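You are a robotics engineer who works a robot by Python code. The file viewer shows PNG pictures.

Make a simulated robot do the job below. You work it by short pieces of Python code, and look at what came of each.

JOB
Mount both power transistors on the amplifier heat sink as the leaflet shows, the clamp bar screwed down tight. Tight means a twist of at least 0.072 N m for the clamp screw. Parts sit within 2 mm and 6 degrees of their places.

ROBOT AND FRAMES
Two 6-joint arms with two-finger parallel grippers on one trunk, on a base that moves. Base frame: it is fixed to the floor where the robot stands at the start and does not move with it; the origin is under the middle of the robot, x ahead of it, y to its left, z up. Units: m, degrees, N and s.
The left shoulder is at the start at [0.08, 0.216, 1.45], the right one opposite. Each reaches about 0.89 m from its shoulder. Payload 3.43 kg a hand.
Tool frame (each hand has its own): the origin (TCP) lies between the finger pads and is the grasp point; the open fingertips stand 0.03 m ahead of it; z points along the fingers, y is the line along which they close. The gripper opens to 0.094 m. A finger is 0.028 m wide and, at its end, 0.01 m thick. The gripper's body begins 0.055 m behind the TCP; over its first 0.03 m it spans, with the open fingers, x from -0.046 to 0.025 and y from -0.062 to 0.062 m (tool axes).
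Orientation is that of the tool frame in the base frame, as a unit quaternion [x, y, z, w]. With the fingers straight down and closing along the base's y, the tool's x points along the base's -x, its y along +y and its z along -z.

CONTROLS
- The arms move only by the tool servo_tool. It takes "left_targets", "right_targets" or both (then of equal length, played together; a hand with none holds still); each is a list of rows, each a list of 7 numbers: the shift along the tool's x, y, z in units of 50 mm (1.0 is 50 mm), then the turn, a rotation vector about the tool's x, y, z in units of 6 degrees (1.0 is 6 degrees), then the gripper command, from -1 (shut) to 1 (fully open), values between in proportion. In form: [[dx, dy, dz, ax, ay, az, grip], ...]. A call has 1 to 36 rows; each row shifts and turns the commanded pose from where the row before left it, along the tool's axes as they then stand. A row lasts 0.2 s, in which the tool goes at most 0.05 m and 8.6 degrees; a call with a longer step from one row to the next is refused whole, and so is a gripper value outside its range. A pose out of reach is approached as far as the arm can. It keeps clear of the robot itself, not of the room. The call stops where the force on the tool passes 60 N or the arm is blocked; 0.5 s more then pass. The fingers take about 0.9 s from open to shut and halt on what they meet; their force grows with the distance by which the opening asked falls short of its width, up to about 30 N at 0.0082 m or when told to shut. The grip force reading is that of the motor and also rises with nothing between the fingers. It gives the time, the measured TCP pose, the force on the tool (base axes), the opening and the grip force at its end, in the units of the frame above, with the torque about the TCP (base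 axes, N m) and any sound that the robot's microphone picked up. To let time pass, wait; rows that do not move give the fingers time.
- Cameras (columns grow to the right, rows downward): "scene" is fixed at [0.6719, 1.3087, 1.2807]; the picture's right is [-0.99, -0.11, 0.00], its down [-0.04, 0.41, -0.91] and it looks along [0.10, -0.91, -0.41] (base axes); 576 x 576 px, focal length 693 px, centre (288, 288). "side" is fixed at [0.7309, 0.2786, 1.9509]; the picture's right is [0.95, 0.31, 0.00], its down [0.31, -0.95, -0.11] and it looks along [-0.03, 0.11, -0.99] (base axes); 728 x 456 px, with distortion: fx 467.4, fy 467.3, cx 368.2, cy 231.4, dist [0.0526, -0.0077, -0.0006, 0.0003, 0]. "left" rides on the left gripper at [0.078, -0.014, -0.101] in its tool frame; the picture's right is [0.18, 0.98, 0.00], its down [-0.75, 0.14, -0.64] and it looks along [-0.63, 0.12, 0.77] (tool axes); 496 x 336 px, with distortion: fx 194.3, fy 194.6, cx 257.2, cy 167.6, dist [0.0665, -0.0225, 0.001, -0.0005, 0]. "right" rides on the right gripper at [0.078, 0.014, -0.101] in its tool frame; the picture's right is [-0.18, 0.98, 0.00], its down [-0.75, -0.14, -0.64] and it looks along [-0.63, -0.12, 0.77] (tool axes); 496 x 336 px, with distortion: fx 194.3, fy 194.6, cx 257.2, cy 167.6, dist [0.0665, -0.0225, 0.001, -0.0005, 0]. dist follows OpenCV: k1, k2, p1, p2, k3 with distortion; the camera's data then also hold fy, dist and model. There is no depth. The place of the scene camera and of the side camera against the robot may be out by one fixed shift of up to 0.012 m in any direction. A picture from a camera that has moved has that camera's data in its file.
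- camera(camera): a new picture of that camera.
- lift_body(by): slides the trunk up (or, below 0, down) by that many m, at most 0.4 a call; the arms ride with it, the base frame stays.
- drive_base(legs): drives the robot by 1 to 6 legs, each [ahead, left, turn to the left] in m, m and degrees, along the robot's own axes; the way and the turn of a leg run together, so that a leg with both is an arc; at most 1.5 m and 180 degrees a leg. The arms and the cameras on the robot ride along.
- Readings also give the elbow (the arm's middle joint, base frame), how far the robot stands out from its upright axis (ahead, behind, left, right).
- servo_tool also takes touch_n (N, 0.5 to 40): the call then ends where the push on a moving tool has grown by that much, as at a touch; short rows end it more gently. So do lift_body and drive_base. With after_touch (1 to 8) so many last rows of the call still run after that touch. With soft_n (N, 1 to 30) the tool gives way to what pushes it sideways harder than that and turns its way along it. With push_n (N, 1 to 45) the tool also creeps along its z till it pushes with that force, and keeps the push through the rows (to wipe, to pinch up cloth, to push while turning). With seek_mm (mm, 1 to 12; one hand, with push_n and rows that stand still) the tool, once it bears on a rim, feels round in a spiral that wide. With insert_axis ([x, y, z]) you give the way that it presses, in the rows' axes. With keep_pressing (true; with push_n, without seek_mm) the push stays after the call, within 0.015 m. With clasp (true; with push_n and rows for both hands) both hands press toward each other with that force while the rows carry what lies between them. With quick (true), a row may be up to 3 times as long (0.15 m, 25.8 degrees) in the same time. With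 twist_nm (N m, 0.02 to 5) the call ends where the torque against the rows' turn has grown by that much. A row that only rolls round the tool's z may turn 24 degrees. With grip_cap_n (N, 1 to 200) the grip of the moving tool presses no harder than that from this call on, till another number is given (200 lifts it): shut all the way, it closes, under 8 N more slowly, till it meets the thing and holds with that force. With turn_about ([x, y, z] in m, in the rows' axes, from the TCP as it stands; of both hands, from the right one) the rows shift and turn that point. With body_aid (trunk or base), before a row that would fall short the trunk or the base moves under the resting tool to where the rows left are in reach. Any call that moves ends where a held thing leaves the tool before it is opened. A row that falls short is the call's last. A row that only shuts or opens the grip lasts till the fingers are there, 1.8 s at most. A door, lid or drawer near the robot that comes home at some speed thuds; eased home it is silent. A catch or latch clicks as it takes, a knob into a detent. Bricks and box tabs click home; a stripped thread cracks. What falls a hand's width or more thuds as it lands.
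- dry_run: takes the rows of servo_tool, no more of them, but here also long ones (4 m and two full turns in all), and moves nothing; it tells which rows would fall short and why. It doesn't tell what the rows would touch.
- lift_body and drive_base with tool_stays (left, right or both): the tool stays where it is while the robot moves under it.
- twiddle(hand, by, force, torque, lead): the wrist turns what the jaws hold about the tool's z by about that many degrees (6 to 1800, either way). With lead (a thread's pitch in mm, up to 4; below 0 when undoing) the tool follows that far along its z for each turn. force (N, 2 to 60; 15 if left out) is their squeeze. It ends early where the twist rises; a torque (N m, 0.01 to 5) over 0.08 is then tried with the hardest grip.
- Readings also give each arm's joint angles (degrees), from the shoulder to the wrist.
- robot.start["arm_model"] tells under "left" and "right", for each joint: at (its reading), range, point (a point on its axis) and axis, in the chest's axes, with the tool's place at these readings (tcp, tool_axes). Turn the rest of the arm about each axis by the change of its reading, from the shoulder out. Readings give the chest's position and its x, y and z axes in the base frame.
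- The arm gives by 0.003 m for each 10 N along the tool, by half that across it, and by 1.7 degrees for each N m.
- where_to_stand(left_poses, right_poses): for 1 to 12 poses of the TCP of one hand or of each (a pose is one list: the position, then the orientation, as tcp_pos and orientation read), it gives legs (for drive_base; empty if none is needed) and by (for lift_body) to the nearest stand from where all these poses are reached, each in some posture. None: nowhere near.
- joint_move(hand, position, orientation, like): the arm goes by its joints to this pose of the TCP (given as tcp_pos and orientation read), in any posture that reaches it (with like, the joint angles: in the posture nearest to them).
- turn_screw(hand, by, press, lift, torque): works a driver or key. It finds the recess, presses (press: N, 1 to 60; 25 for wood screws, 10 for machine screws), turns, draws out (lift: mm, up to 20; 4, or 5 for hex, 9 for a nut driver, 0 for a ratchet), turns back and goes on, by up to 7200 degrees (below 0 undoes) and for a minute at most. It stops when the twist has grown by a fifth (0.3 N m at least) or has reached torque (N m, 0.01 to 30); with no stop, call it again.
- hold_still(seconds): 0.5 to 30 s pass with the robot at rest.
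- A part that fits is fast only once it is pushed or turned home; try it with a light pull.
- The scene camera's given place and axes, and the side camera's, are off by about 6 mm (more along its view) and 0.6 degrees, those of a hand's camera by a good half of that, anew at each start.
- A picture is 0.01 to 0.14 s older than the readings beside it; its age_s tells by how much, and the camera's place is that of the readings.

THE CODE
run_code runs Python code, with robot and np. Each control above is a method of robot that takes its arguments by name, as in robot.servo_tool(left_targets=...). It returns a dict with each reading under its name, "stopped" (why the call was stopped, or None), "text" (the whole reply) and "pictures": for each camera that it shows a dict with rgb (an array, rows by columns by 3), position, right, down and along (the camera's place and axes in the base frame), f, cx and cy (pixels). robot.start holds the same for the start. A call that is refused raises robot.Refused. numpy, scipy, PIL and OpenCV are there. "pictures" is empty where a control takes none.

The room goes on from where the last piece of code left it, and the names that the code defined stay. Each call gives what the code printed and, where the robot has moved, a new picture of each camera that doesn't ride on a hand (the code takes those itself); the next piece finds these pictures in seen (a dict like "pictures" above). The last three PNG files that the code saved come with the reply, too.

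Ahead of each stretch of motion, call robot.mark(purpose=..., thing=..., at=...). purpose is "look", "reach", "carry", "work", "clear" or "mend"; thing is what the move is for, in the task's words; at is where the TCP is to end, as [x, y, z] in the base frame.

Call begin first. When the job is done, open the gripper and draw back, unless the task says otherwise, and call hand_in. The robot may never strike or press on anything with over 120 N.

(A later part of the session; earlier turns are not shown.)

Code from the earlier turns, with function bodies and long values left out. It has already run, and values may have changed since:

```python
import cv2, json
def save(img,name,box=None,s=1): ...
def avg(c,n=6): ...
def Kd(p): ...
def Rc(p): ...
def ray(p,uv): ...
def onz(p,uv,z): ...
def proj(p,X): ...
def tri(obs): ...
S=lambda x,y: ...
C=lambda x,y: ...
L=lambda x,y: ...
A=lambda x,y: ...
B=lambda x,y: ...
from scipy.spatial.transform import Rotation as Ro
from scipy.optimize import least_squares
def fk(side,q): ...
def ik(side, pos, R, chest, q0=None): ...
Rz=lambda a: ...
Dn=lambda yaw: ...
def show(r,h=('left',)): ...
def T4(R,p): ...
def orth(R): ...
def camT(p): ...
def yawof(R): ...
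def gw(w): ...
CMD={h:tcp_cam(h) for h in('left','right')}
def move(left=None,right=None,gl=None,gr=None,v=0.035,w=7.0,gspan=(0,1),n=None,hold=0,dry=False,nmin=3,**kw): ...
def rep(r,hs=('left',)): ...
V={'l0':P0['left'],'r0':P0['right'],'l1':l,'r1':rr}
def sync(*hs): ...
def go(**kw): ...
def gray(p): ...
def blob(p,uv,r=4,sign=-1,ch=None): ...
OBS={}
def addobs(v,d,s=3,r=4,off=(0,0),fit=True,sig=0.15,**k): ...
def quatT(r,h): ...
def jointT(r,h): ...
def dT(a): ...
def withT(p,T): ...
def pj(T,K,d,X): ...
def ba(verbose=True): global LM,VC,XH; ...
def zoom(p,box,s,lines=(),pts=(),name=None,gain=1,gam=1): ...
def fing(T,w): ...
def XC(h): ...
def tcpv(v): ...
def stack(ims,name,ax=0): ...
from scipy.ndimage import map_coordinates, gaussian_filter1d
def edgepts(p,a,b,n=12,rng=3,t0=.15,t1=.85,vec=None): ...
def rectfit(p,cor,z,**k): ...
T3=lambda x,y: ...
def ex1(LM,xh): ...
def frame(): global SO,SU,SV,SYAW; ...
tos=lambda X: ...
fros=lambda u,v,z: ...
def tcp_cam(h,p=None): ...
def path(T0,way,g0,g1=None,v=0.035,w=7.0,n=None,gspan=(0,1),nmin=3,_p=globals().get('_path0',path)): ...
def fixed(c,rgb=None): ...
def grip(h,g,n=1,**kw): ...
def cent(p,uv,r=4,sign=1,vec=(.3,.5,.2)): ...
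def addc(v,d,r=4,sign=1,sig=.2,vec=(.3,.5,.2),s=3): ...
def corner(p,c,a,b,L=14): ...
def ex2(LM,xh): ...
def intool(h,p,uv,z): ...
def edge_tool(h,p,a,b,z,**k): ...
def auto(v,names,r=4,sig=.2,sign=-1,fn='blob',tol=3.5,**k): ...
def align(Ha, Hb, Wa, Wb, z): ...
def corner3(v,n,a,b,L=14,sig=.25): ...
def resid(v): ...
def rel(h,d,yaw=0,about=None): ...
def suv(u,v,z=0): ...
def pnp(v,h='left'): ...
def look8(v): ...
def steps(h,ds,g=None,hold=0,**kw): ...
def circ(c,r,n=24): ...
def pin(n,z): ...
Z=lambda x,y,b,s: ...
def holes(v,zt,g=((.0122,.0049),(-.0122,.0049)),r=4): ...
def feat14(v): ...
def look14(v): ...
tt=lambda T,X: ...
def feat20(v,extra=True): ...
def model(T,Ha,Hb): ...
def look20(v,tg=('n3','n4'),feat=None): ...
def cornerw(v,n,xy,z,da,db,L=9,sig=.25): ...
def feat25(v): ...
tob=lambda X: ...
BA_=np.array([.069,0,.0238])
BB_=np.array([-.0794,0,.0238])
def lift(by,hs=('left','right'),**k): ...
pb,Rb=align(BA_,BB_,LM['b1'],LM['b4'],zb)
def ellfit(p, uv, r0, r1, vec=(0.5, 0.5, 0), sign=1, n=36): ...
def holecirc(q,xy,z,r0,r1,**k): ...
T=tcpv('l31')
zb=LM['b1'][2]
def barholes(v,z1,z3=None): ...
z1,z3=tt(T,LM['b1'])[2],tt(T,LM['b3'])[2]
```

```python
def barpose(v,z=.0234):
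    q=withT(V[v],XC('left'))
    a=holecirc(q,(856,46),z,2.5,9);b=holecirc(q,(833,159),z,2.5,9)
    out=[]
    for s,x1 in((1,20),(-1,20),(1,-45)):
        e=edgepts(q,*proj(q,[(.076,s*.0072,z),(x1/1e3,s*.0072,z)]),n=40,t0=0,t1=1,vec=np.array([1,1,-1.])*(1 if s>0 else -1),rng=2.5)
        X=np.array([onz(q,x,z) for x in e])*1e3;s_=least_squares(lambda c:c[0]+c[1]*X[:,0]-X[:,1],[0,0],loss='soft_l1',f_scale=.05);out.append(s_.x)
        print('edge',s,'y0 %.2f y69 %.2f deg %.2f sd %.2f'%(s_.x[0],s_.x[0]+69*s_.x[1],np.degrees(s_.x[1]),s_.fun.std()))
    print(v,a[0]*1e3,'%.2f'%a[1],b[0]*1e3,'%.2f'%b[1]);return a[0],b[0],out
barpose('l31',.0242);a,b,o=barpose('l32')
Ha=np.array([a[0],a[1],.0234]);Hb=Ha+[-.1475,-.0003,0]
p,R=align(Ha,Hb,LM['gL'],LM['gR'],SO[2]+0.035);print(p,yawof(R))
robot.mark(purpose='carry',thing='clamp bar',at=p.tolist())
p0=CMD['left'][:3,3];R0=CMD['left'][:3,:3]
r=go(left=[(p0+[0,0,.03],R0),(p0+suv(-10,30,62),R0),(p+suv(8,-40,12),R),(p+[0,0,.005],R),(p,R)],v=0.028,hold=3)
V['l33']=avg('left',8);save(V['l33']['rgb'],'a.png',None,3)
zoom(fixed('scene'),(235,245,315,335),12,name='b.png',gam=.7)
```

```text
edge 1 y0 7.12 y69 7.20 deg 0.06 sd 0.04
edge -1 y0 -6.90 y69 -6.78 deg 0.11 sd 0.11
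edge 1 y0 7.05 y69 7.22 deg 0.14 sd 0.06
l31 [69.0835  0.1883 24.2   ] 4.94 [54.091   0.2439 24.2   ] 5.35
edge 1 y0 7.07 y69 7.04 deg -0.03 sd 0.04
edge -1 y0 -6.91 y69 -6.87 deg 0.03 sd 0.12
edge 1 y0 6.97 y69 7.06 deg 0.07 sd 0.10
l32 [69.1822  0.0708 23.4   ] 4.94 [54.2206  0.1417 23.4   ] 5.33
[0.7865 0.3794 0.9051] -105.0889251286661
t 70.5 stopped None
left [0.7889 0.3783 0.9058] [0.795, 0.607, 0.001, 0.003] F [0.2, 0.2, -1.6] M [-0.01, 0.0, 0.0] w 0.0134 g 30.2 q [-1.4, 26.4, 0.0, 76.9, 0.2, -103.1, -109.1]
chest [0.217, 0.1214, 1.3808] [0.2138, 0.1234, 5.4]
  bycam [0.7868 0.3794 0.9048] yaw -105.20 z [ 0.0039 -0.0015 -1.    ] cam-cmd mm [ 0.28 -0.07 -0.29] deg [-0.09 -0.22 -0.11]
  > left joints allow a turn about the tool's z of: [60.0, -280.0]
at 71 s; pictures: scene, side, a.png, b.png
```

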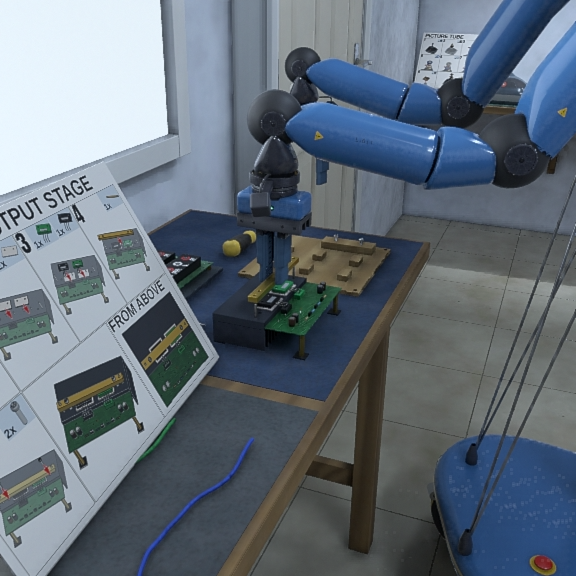

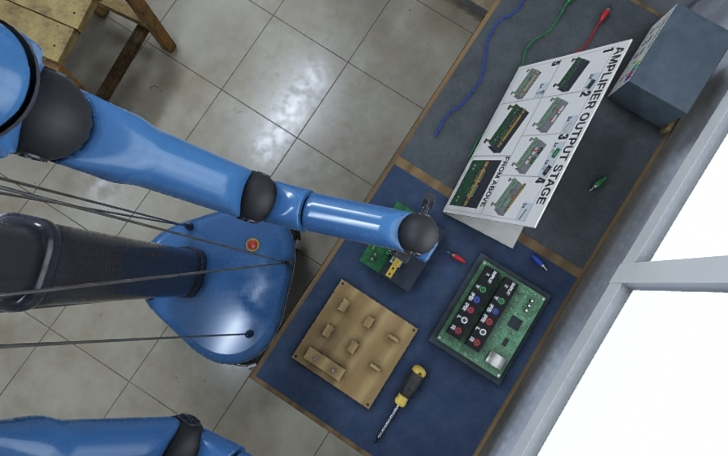

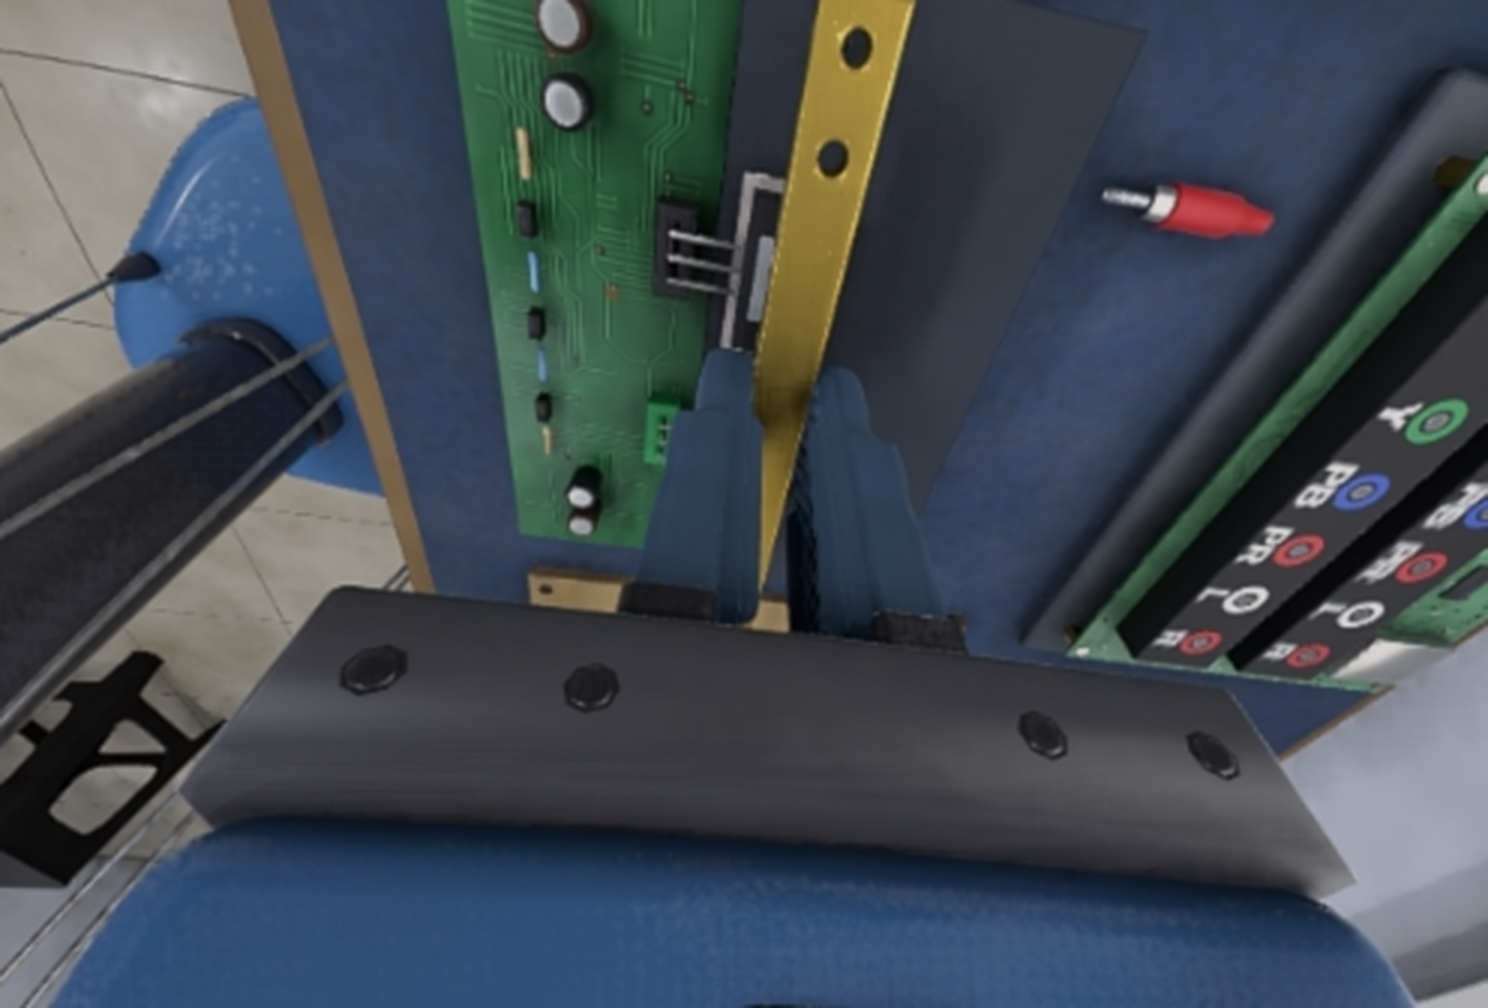

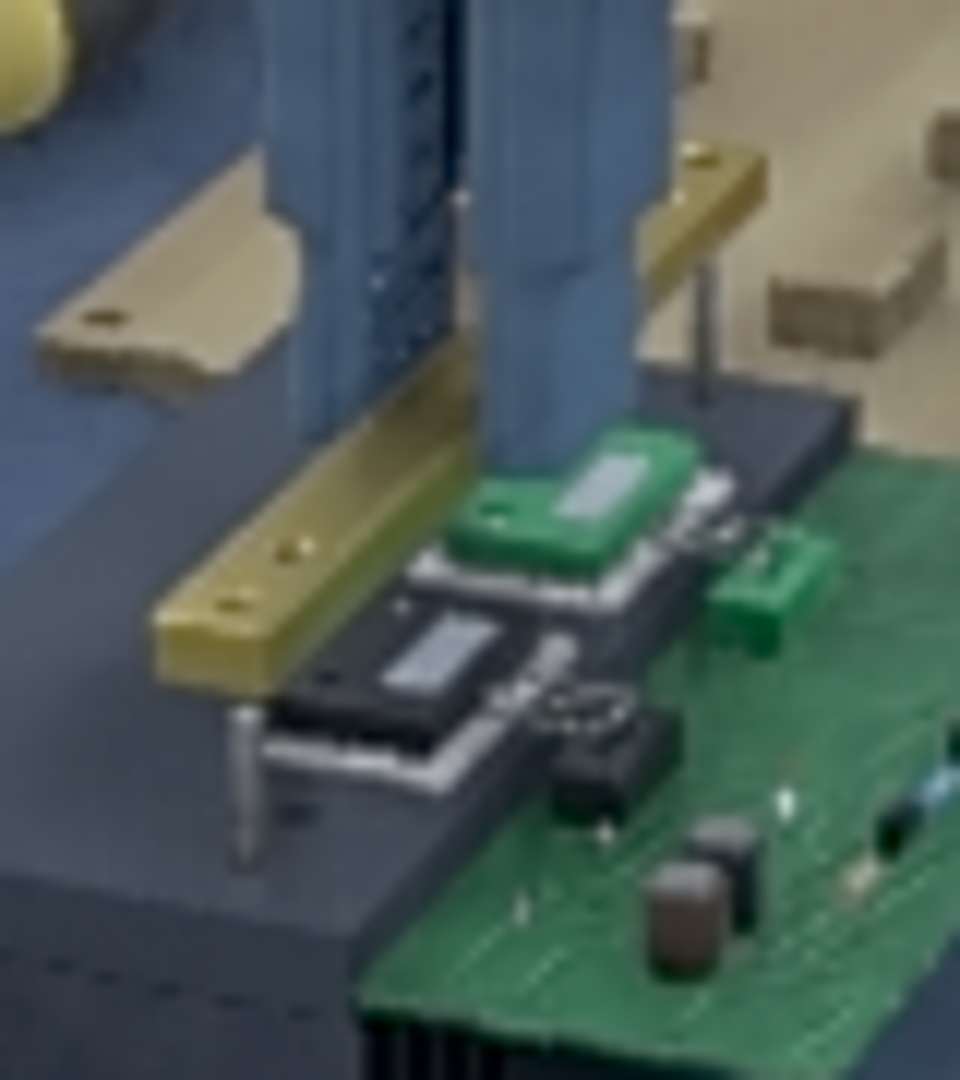

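```python
for v,xy in(('l7',(1093,170)),('l8',(1124,179)),('l33',(1146,33))): cornerw(v,'sFL',xy,SO[2],-SU,-SV,L=16,sig=.25)
for v,xy in(('l14',(1143,653)),('l33',(1082,652)),('l1',(139,381))): addc(v,dict(wd=xy),r=4,sign=1,vec=(1,0,.3),sig=.3)
for v,xy in(('l7',(1311,542)),('l8',(1360,580)),('l33',(1362,492))): addc(v,dict(jb=xy),r=12,sign=1,vec=(-.5,-.5,1),sig=.4)
for v,xy in(('l7',(1259,593)),('l8',(1298,633)),('l33',(1300,550)),('l14',(1427,530))): addc(v,dict(jr=xy),r=11 if v!='l14' else 14,sign=1,vec=(1,-.5,-.5),sig=.4)
def feat33(v):
    auto(v,['r1','r2'],r=11,sign=1,fn='cent',vec=(.5,0,.5),sig=.35);auto(v,['r3','r4'],r=8,sign=1,fn='cent',vec=(.5,0,.5),sig=.35)
    auto(v,['cu'],r=4,sign=1,fn='cent',vec=(1,-.6,0),sig=.2);auto(v,['t1'],r=4,sig=.2)
    corner3(v,'pcbNR',SV*.01,SU*.01,sig=.2)
feat33('l33')
ba(False);frame();resid('l33')
a,b,o=barpose('l33')
T=tcpv('l33');print(T[:3,2],tos(LM['sFL']))
Ha=np.array([a[0],a[1],.0234]);sl=np.mean([o[0][1],o[1][1],o[2][1]]);Hb=Ha+[-.1475,-.1475*sl,0];print(Ha,Hb)
dz=np.array([0,0,.008])
for H_,n in((Ha,'gL'),(Hb,'gR')): print(tos(T[:3,:3]@(H_+dz)+T[:3,3]),tos(LM[n]))
bar=lambda T,Ha,Hb:[[T[:3,:3]@(H_+[sx*.007,sy*.007,z])+T[:3,3] for H_,sx,sy in((Ha,1,1),(Hb,-1,1),(Hb,-1,-1),(Ha,1,-1),(Ha,1,1))] for z in(0,.008)]
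zoom(fixed('scene'),(235,245,315,335),12,bar(T,Ha,Hb)+[[pin(n,0),pin(n,.022)] for n in('gL','gR')],name='b.png',gam=.7)
zoom(VC['l33'],(260,0,310,70),14,[circ(pin('gL',.021),.002),circ(pin('gL',0),.002),circ(pin('holeL',0),.002)],name='a.png',gam=.5)
```

```text
corner far [ 2.9672 -2.4125]
corner far [ 1.5253 -2.1422]
corner far [ 1.2124 -0.9393]
cost 140.65774857807324 XH {'l': array([-0.567 , -0.2052,  8.2092, -0.0326,  0.0483,  0.0878]), 'r': array([-0.6712,  2.1515, -0.0106,  0.0378,  0.1756,  0.218 ])} sig [0.1735 0.36   0.4036 0.0544 0.0436 0.05   1.1175 1.4619 1.0152 0.2418 0.1542 0.1147]
l33 {'sFL': [0.1, 0.02], 'wd': [-0.01, 0.02], 'jb': [-0.1, -0.08], 'jr': [-0.04, -0.11], 'r1': [-0.1, 0.19], 'r2': [0.11, -0.0], 'r3': [0.07, -0.65], 'r4': [0.39, 0.8], 'cu': [-0.06, -0.03], 't1': [0.06, 0.02], 'pcbNR': [-0.11, -0.02]}
edge 1 y0 7.19 y69 7.12 deg -0.06 sd 0.03
edge -1 y0 -6.63 y69 -7.02 deg -0.32 sd 0.19
edge 1 y0 7.17 y69 7.12 deg -0.04 sd 0.07
l33 [69.156   0.0879 23.4   ] 4.81 [54.2546  0.124  23.4   ] 5.38
[ 0.0038 -0.0013 -1.    ] [66.3467 85.6623 -7.4297]
[0.0692 0.0001 0.0234] [-0.0783  0.0004  0.0234]
[ 1.6991 73.5643 26.8619] [ 0.0148 74.179  20.7084]
[  2.0227 -73.9358  26.9059] [  0.0213 -74.1714  20.6992]
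at 71 s; pictures: b.png, a.png
```

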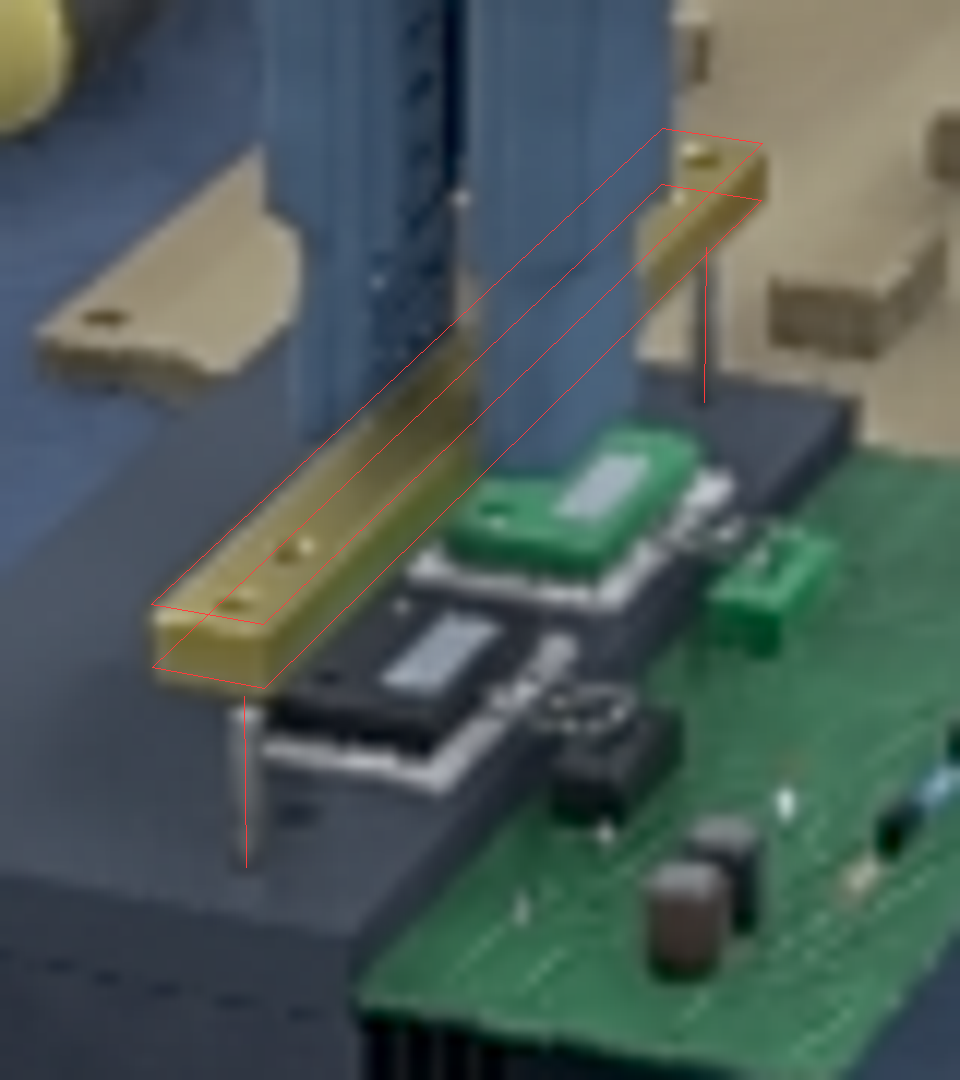

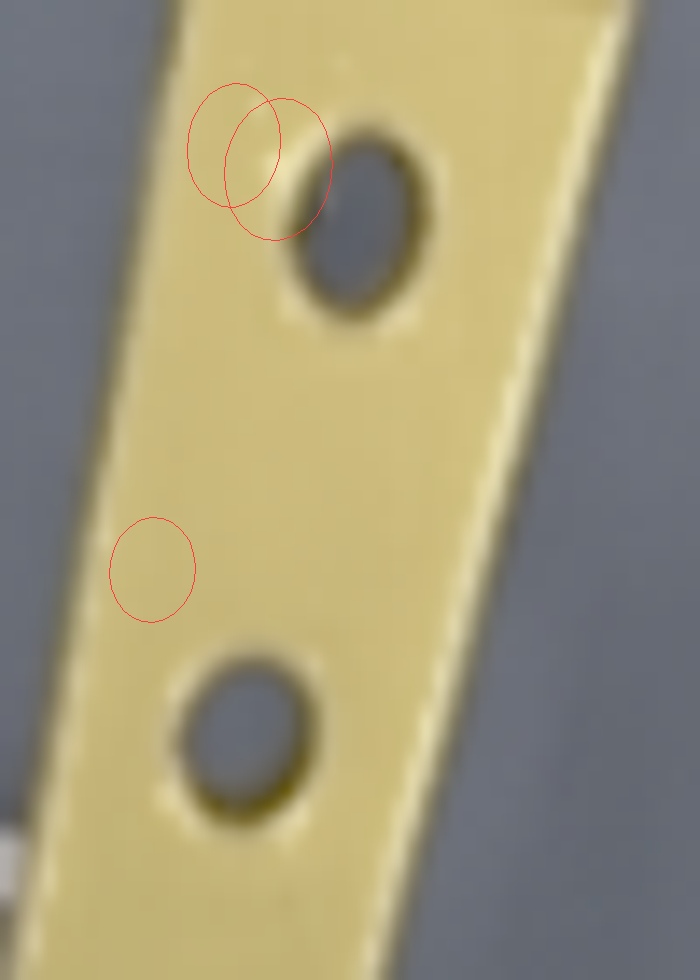

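```python
for v in('l7','l8','l33'): OBS.pop((v,'sFL'))
ba(False);frame();T=tcpv('l33')
Hb=Ha+[-.1475,.0001,0]
def err33(T):
    e=[tos(T[:3,:3]@(H_+dz)+T[:3,3]) for H_ in(Ha,Hb)];print(np.round(e,2).tolist());return np.array(e)
e=err33(T)
def look33(v):
    V[v]=avg('left',8)
    for it in range(2):
        feat33(v);auto(v,['wd'],r=4,sign=1,fn='cent',vec=(1,0,.3),sig=.3);auto(v,['jb'],r=12,sign=1,fn='cent',vec=(-.5,-.5,1),sig=.4);auto(v,['jr'],r=11,sign=1,fn='cent',vec=(1,-.5,-.5),sig=.4)
        T=pnp(v)
    resid(v);return T,err33(T)
yaw=np.degrees((e[0,0]-e[1,0])/147.5);print(yaw)
r=go(left=rel('left',suv(-e[:,0].mean()*.9,-e[:,1].mean(),-3),yaw=yaw),n=3,hold=3)
T,e=look33('l34')
zoom(VC['l34'],(260,0,310,70),14,[circ(pin('gL',.021),.002),circ(pin('gL',0),.002),circ(pin('holeL',0),.002)],name='a.png',gam=.5)
```

```text
cost 137.77084913898835 XH {'l': array([-0.5663, -0.2072,  8.2083, -0.0355,  0.0485,  0.0888]), 'r': array([-0.6688,  2.1566, -0.0196,  0.0373,  0.1742,  0.2187])} sig [0.1735 0.36   0.4035 0.0545 0.0436 0.05   1.1176 1.462  1.0152 0.2418 0.1542 0.1147]
[[1.57, 73.51, 26.64], [1.7, -73.99, 26.77]]
-0.04945273174314075
t 71.8 stopped None
left [0.7863 0.3777 0.9002] [0.795, 0.607, 0.0, 0.002] F [-0.2, -0.3, -2.0] M [0.02, 0.0, -0.01] w 0.0134 g 29.7 q [-1.4, 26.0, 0.0, 76.9, 0.2, -102.7, -109.1]
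chest [0.217, 0.1213, 1.3808] [0.2138, 0.1235, 5.4]
  bycam [0.7854 0.3789 0.9014] yaw -105.24 z [ 0.0038 -0.0035 -1.    ] cam-cmd mm [ 0.29 -1.18 -0.73] deg [-0.2  -0.22 -0.1 ]
  > left joints allow a turn about the tool's z of: [60.0, -280.0]
l34 pnp [ 0.04  0.05  0.61 -0.02  0.02 -0.02] cost 9.1
l34 pnp [ 0.04  0.05  0.6  -0.02  0.02 -0.03] cost 9.0
l34 {'r1': [-0.03, 0.27], 'r2': [-0.36, -0.63], 'r3': [0.15, -0.17], 'r4': [0.91, 0.92], 'cu': [-0.07, -0.0], 't1': [0.08, 0.1], 'pcbNR': [-0.02, -0.19], 'wd': [-0.22, 0.03], 'jb': [0.1, 0.02], 'jr': [-0.01, -0.01]}
[[-0.44, 72.82, 22.55], [-0.42, -74.68, 22.86]]
at 72 s; pictures: scene, side, a.png
```

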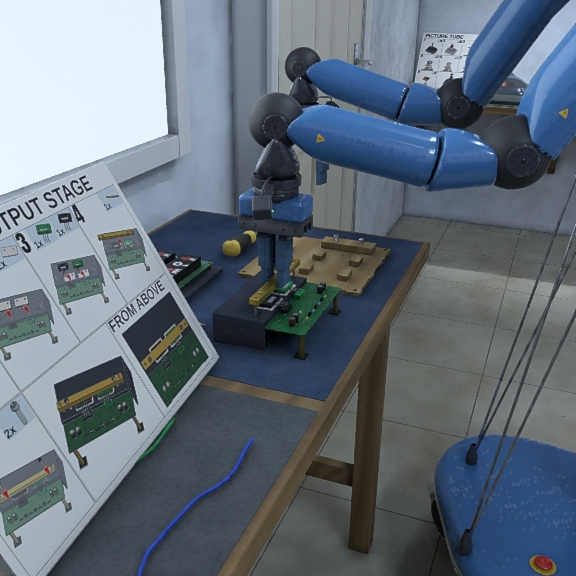

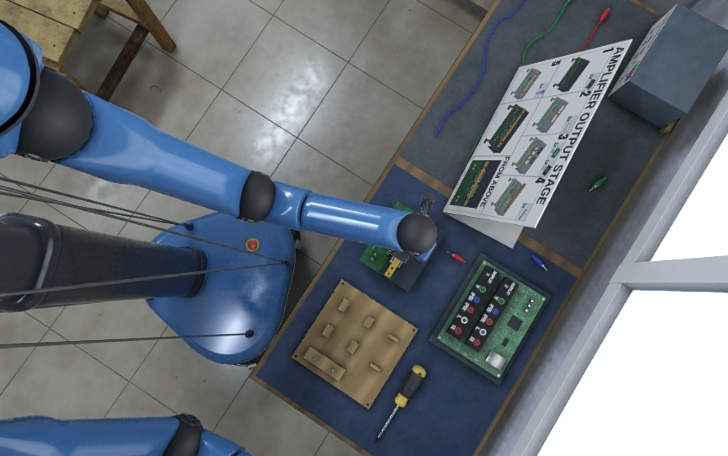

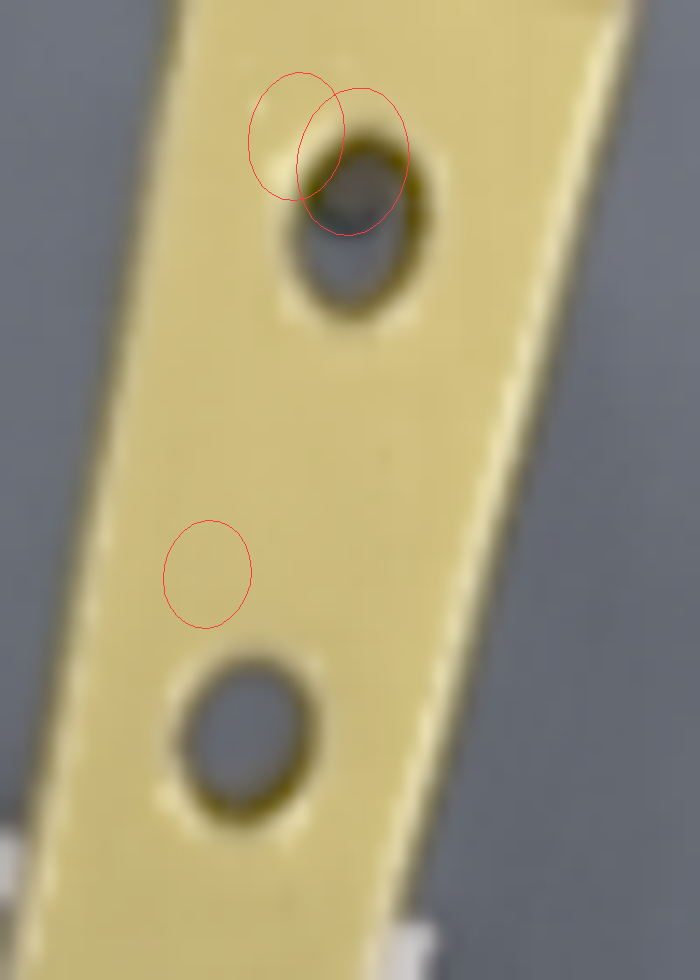

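```python
r=steps('left',[suv(.35,.85,0),suv(0,0,-.5),suv(0,0,-.8),suv(0,0,-1),suv(0,0,-1),suv(0,0,-1.5)]+[suv(0,0,-2)]*3+[suv(0,0,-1.2)]*4,touch_n=5,hold=2)
T,e=look33('l35')
zoom(VC['l35'],(260,0,310,70),14,[circ(pin('gL',.021),.002),circ(pin('holeL',0),.002)],name='a.png',gam=.5)
zoom(fixed('scene'),(235,245,315,335),12,name='b.png',gam=.7)
```

```text
t 75.0 stopped None
left [0.7877 0.3803 0.8862] [0.794, 0.607, 0.003, 0.002] F [0.6, 0.2, 2.6] M [0.11, -0.05, -0.01] w 0.0134 g 30.3 q [-1.3, 25.8, 0.0, 74.6, 0.0, -99.9, -109.3]
chest [0.2166, 0.121, 1.3808] [0.2139, 0.1235, 5.4]
  bycam [0.7855 0.3796 0.8863] yaw -105.24 z [ 0.0073 -0.0006 -1.    ] cam-cmd mm [-0.13 -1.21 -0.18] deg [-0.03 -0.42 -0.1 ]
  > left joints allow a turn about the tool's z of: [60.0, -280.0]
far l35 t1 [  7.075  -50.1061]
far l35 wd [-1.34    7.9785]
l35 pnp [ 0.75  0.53  0.03 -0.05 -0.01 -0.04] cost 5.7
far l35 wd [-1.3491  7.6413]
l35 pnp [ 0.93  0.62 -0.13  0.01 -0.14  0.01] cost 17.9
l35 {'r1': [-0.22, 0.55], 'r2': [0.35, -0.9], 'r3': [0.31, -0.18], 'r4': [0.18, 0.07], 'cu': [-0.11, -0.04], 'pcbNR': [0.25, -0.16], 'jb': [0.2, 0.0], 'jr': [-0.01, -0.07], 't1': [-0.91, 0.64]}
[[0.18, 74.45, 8.3], [0.11, -73.05, 8.47]]
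at 75 s; pictures: scene, side, a.png, b.png
```

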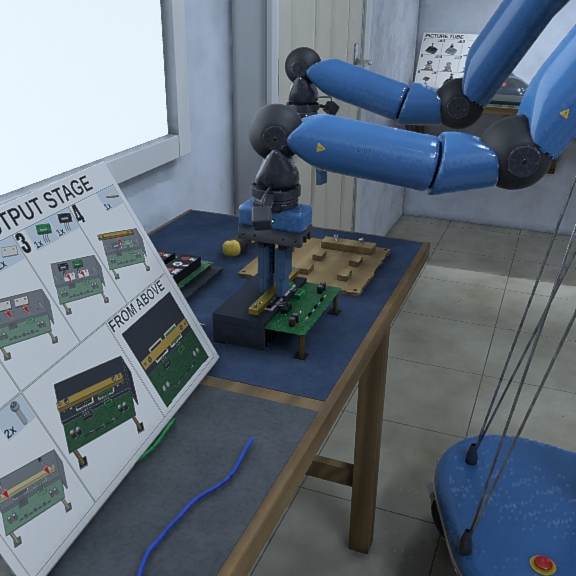

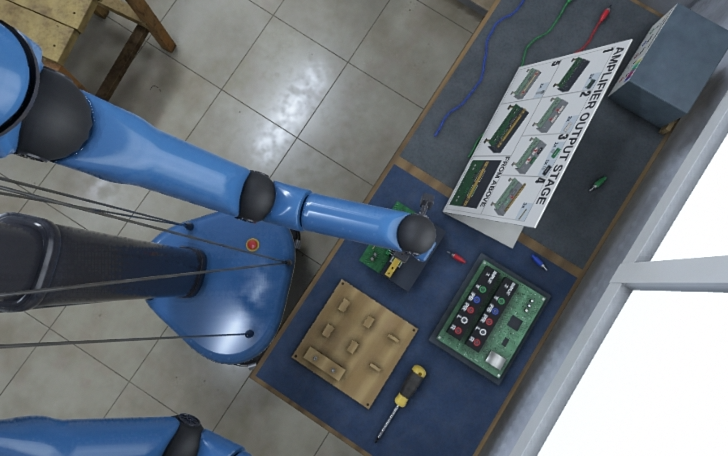

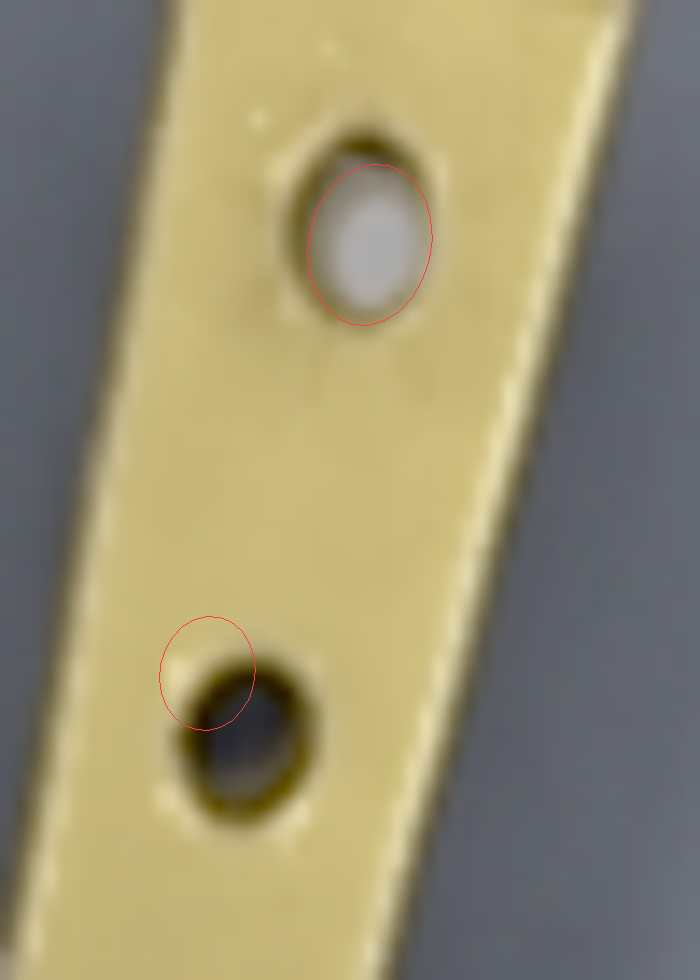

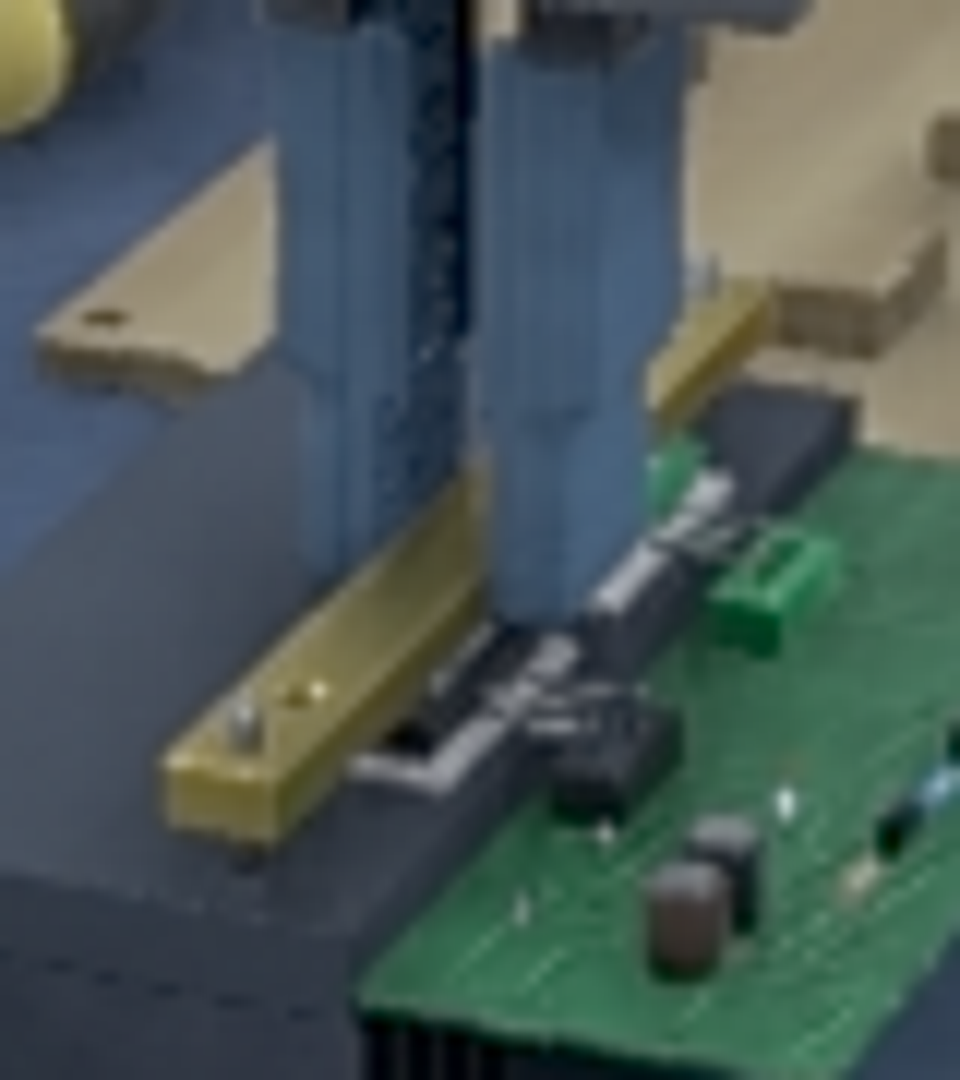

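```python
OBS.pop(('l35','t1'))
robot.mark(purpose='clear',thing='clamp bar',at=[0.786,0.380,0.886])
r=grip('left',gw(0.024))
V['l36']=avg('left',8)
stack([zoom(V['l18'],(5,72,55,108),16,gam=.9),zoom(V['l23'],(130,88,180,124),16,gam=.9)],'a.png',1)
stack([zoom(V['l30'],(92,165,176,197),18,gam=.9),zoom(V['l31'],(76,180,160,212),18,gam=.9),zoom(V['l23'],(110,0,194,20),18,gam=.9)],'b.png',0)
save(V['l36']['rgb'],'c.png',None,3)
```

```text
t 76.2 stopped None
left [0.7881 0.3803 0.8857] [0.795, 0.607, 0.002, 0.001] F [-0.1, 0.6, -0.3] M [-0.01, 0.02, 0.04] w 0.0242 g 0.1 q [-1.3, 25.9, 0.0, 74.4, 0.0, -99.9, -109.2]
chest [0.217, 0.1212, 1.3808] [0.2138, 0.1235, 5.4]
  bycam [0.7864 0.3804 0.8859] yaw -105.22 z [ 0.006   0.0001 -1.    ] cam-cmd mm [ 0.67 -0.34 -0.63] deg [ 0.01 -0.35 -0.08]
  > left joints allow a turn about the tool's z of: [60.0, -280.0]
at 76 s; pictures: scene, side, a.png, b.png, c.png
```

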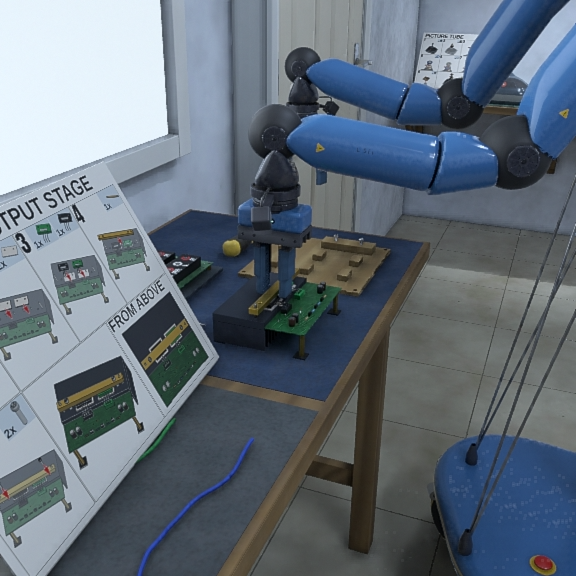

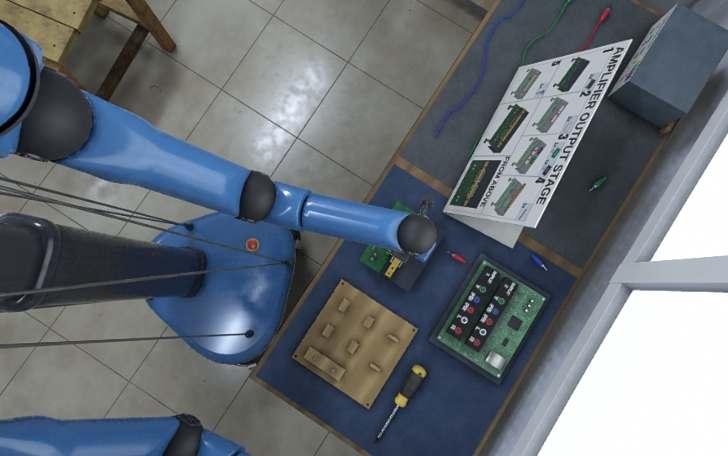

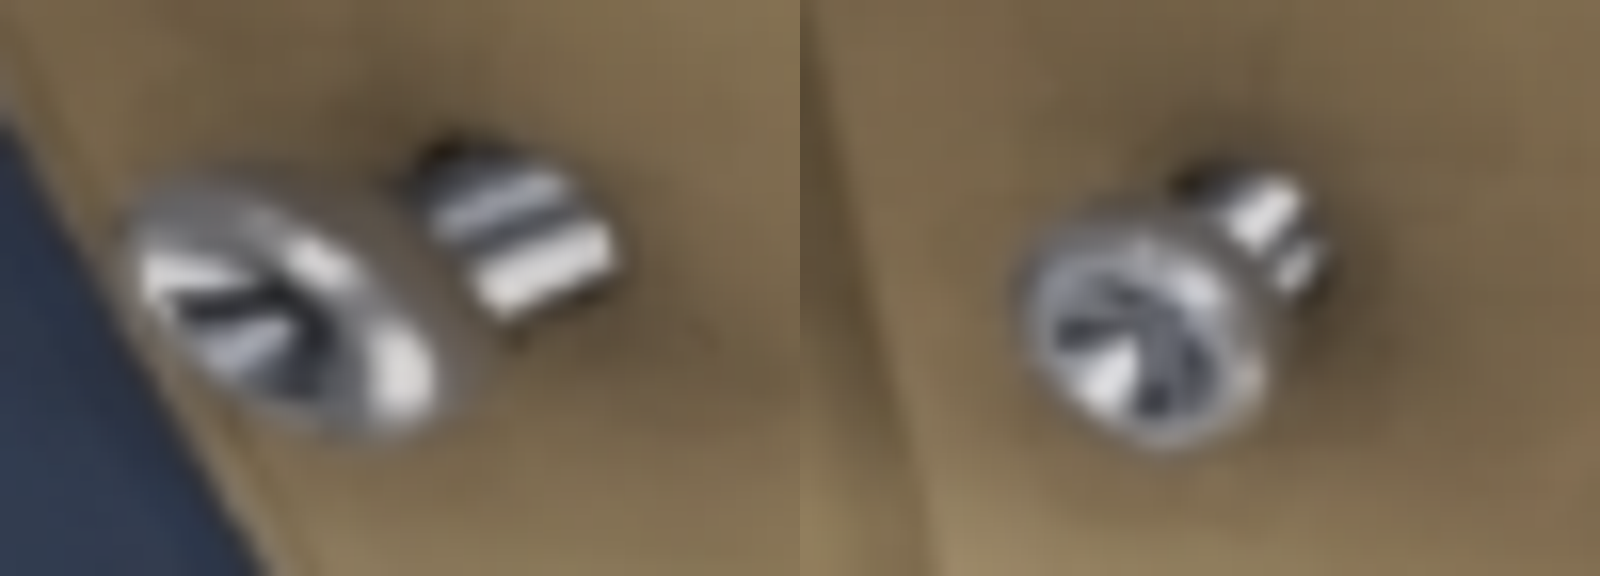

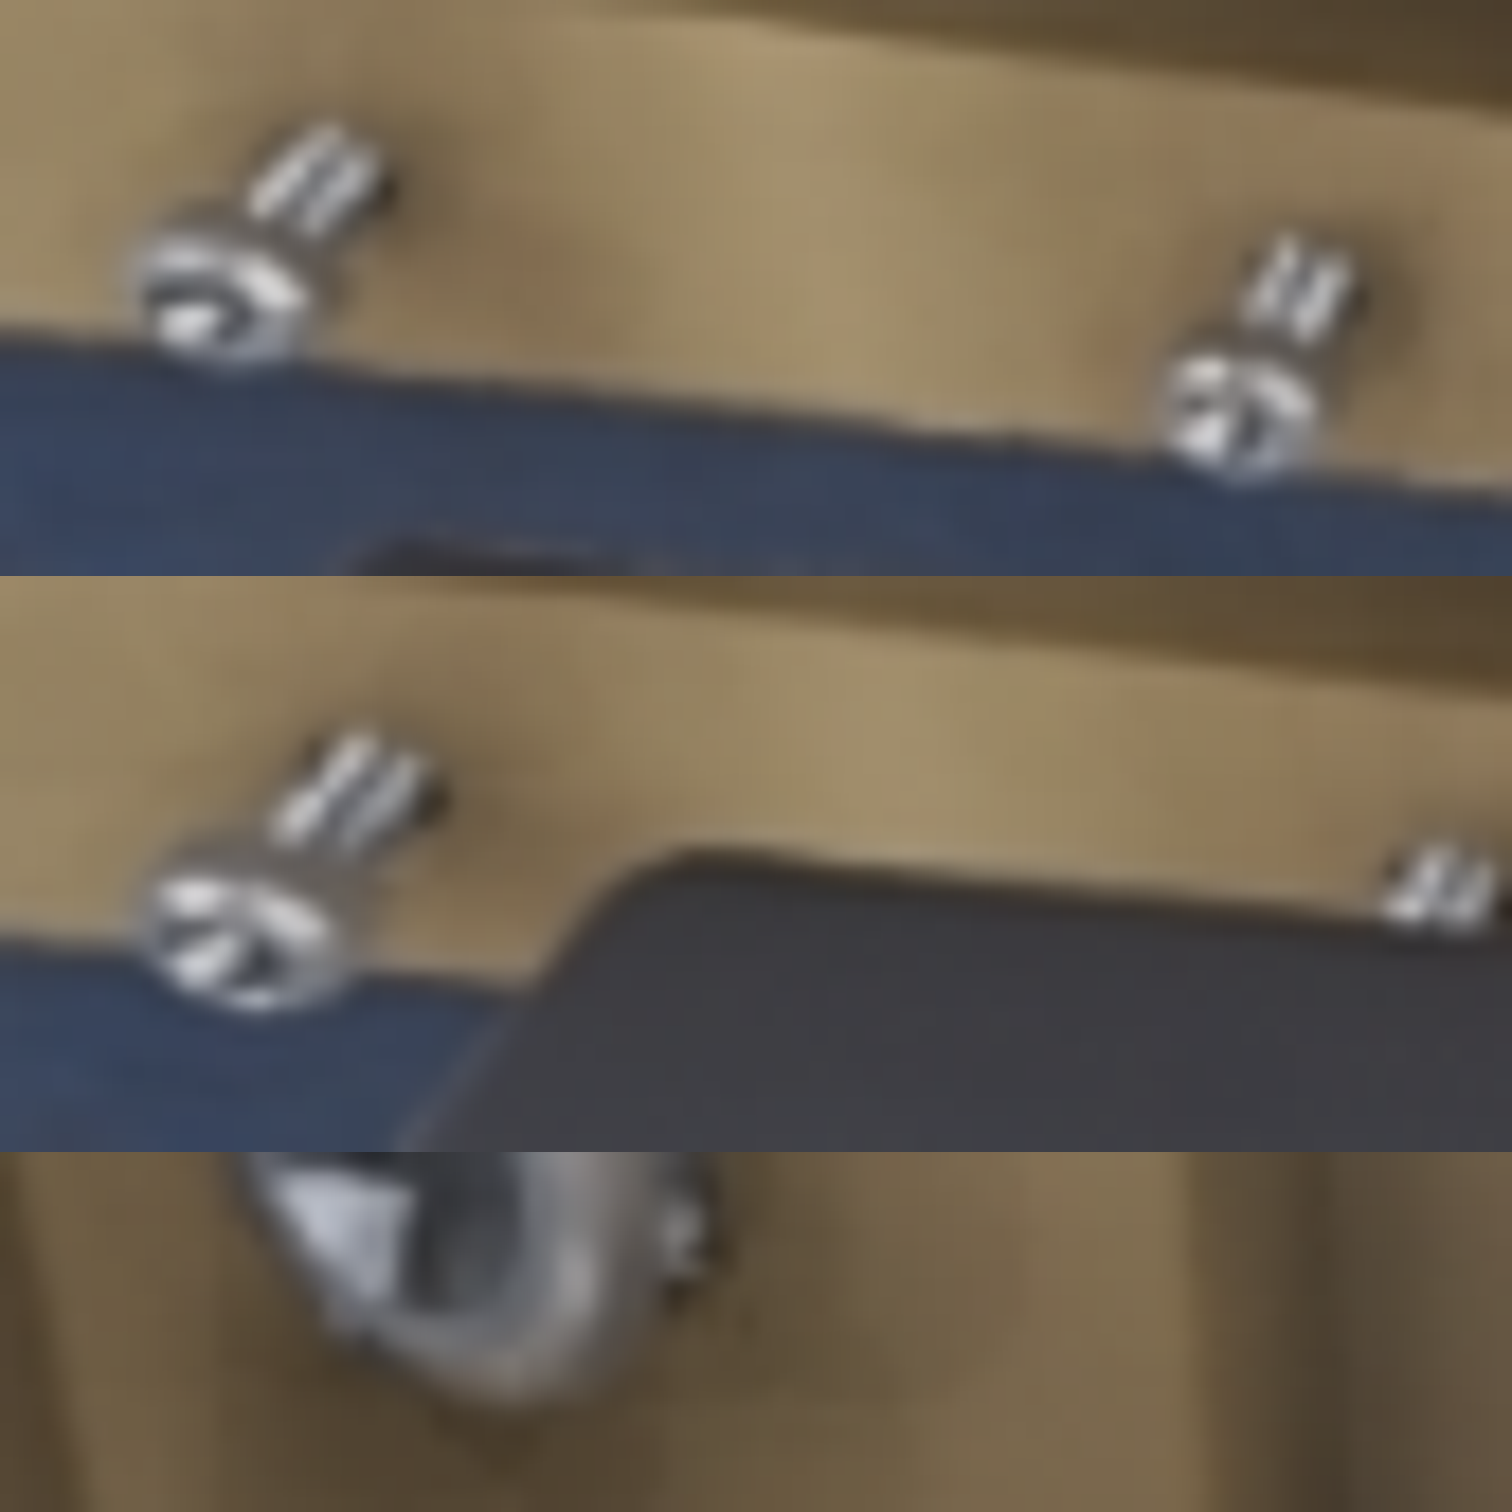

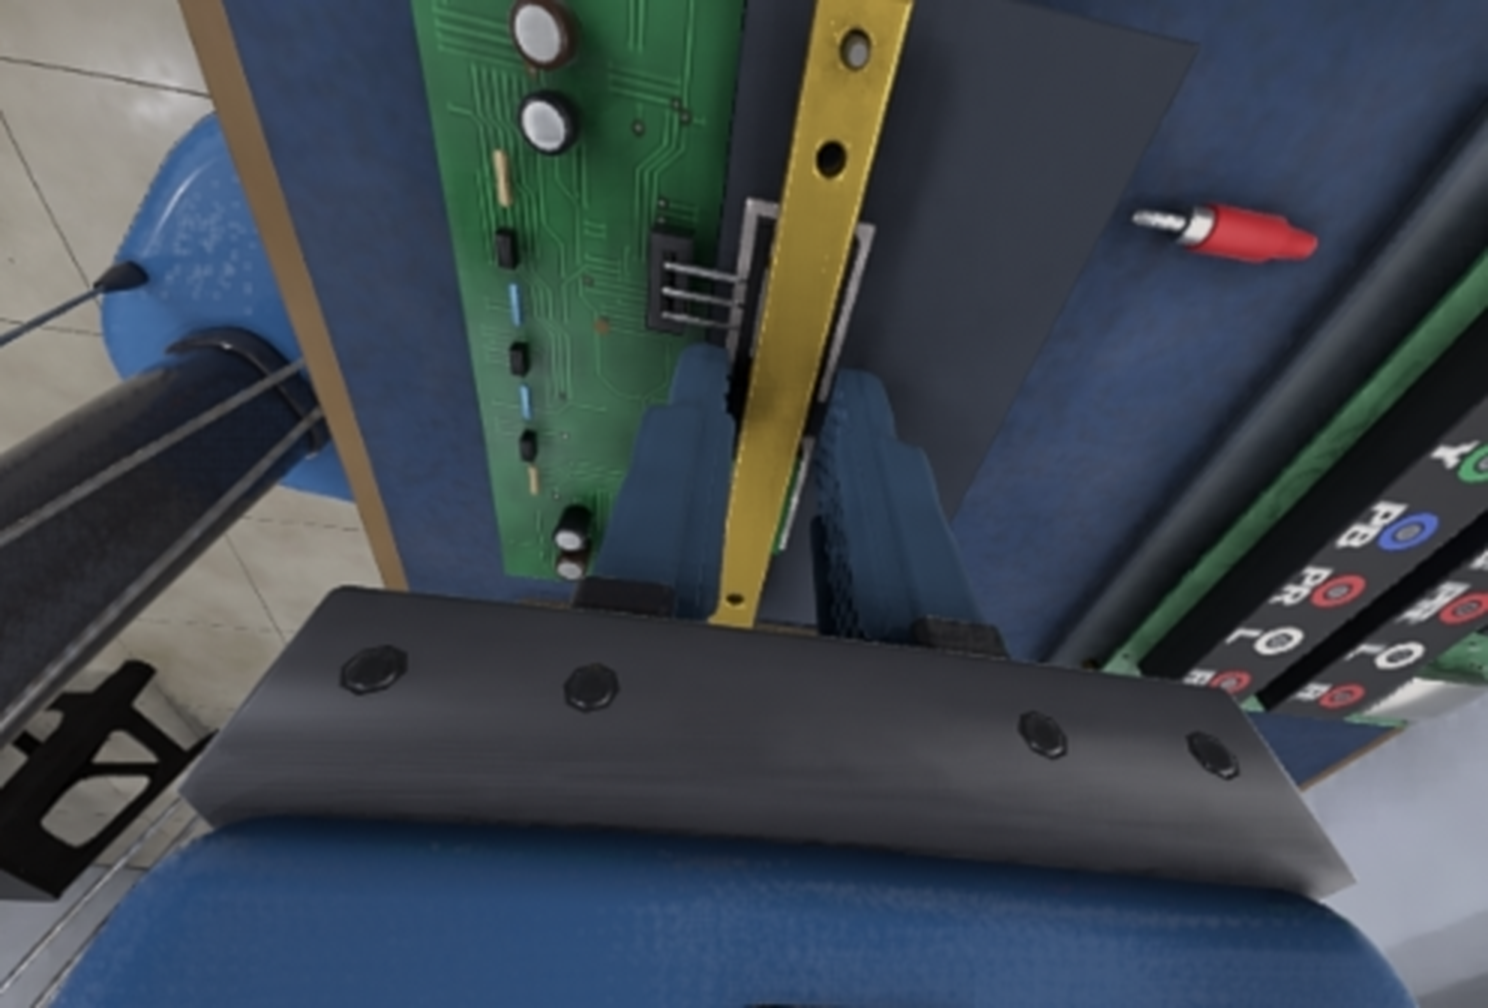

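```python
h2,e=tri([(VC['l18'],Z(262,318,(5,72),16)),(VC['l23'],Z(1135-800,335,(130,88),16)),(VC['l30'],Z(1232,422,(92,165),18))]);print('head2',h2,tos(h2),e)
s2,e=tri([(VC['l18'],Z(530,212,(5,72),16)),(VC['l23'],Z(1262-800,232,(130,88),16)),(VC['l30'],Z(1310,282,(92,165),18))]);print('base2',s2,tos(s2),e)
h1=onz(VC['l30'],Z(212,308,(92,165),18),h2[2]);print('head1',h1,tos(h1),tos(onz(VC['l31'],Z(230,945-576,(76,180),18),h2[2])),tos(onz(VC['l23'],Z(405,1200-1152,(110,0),18),h2[2])))
def scr(c,rh=.004,rs=.002,hh=.003,L=.012): return [circ(c,rh*.8),circ(c-[0,0,hh],rh),circ(c-[0,0,L],rs)]
stack([zoom(VC['l18'],(5,72,55,108),16,scr(h2)),zoom(VC['l23'],(130,88,180,124),16,scr(h2))],'a.png',1)
zoom(VC['l30'],(92,165,176,197),18,scr(h1)+scr(h2),name='b.png')
v='l36';feat33_=lambda v:(auto(v,['r1','r2'],r=12,sign=1,fn='cent',vec=(.5,0,.5),sig=.4),auto(v,['r3','r4'],r=8,sign=1,fn='cent',vec=(.5,0,.5),sig=.4),auto(v,['cu'],r=4,sign=1,fn='cent',vec=(1,-.6,0),sig=.2),corner3(v,'pcbNR',SV*.01,SU*.01,sig=.2),auto(v,['jb'],r=12,sign=1,fn='cent',vec=(-.5,-.5,1),sig=.4),auto(v,['jr'],r=11,sign=1,fn='cent',vec=(1,-.5,-.5),sig=.4))
for it in range(2): feat33_(v);T=pnp(v)
for zz in(15,16,17):
    a=holecirc(VC[v],(831,159),SO[2]+zz/1e3,2.5,9);c=onz(VC[v],blob(V[v],T3(735,599),4),SO[2]+zz/1e3);print(zz,tos(a[0]),tos(c),np.linalg.norm(a[0]-c))
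print(np.linalg.norm(LM['b2']-LM['b3']))
```

```text
head2 [0.7099 0.052  0.8325] [  11.9452 -331.5078  -14.1824] [[-0.5, -0.2], [-0.1, 0.3], [0.0, -0.3]]
base2 [0.7101 0.0523 0.8216] [  12.0772 -331.1487  -25.0165] [[-0.2, 0.2], [-0.4, 0.0], [-0.1, -0.4]]
head1 [0.6617 0.065  0.8325] [ -37.9265 -331.6381  -14.1824] [ -37.7572 -331.2804  -14.1824] [ -36.8153 -331.3656  -14.1824]
l36 pnp [-0.21  0.38 -0.05 -0.03 -0.   -0.02] cost 2.8
l36 pnp [-0.23  0.37 -0.05 -0.03  0.   -0.03] cost 2.5
15 [ 0.2178 59.2066 15.    ] [  0.1319 -59.179   15.    ] 0.11838572000351595
16 [ 0.0928 59.3603 16.    ] [  0.0076 -58.0269  16.    ] 0.11738720648313025
17 [-0.0321 59.514  17.    ] [ -0.1166 -56.8747  17.    ] 0.11638869308447122
0.11754528124113085
at 76 s; pictures: a.png, b.png
```

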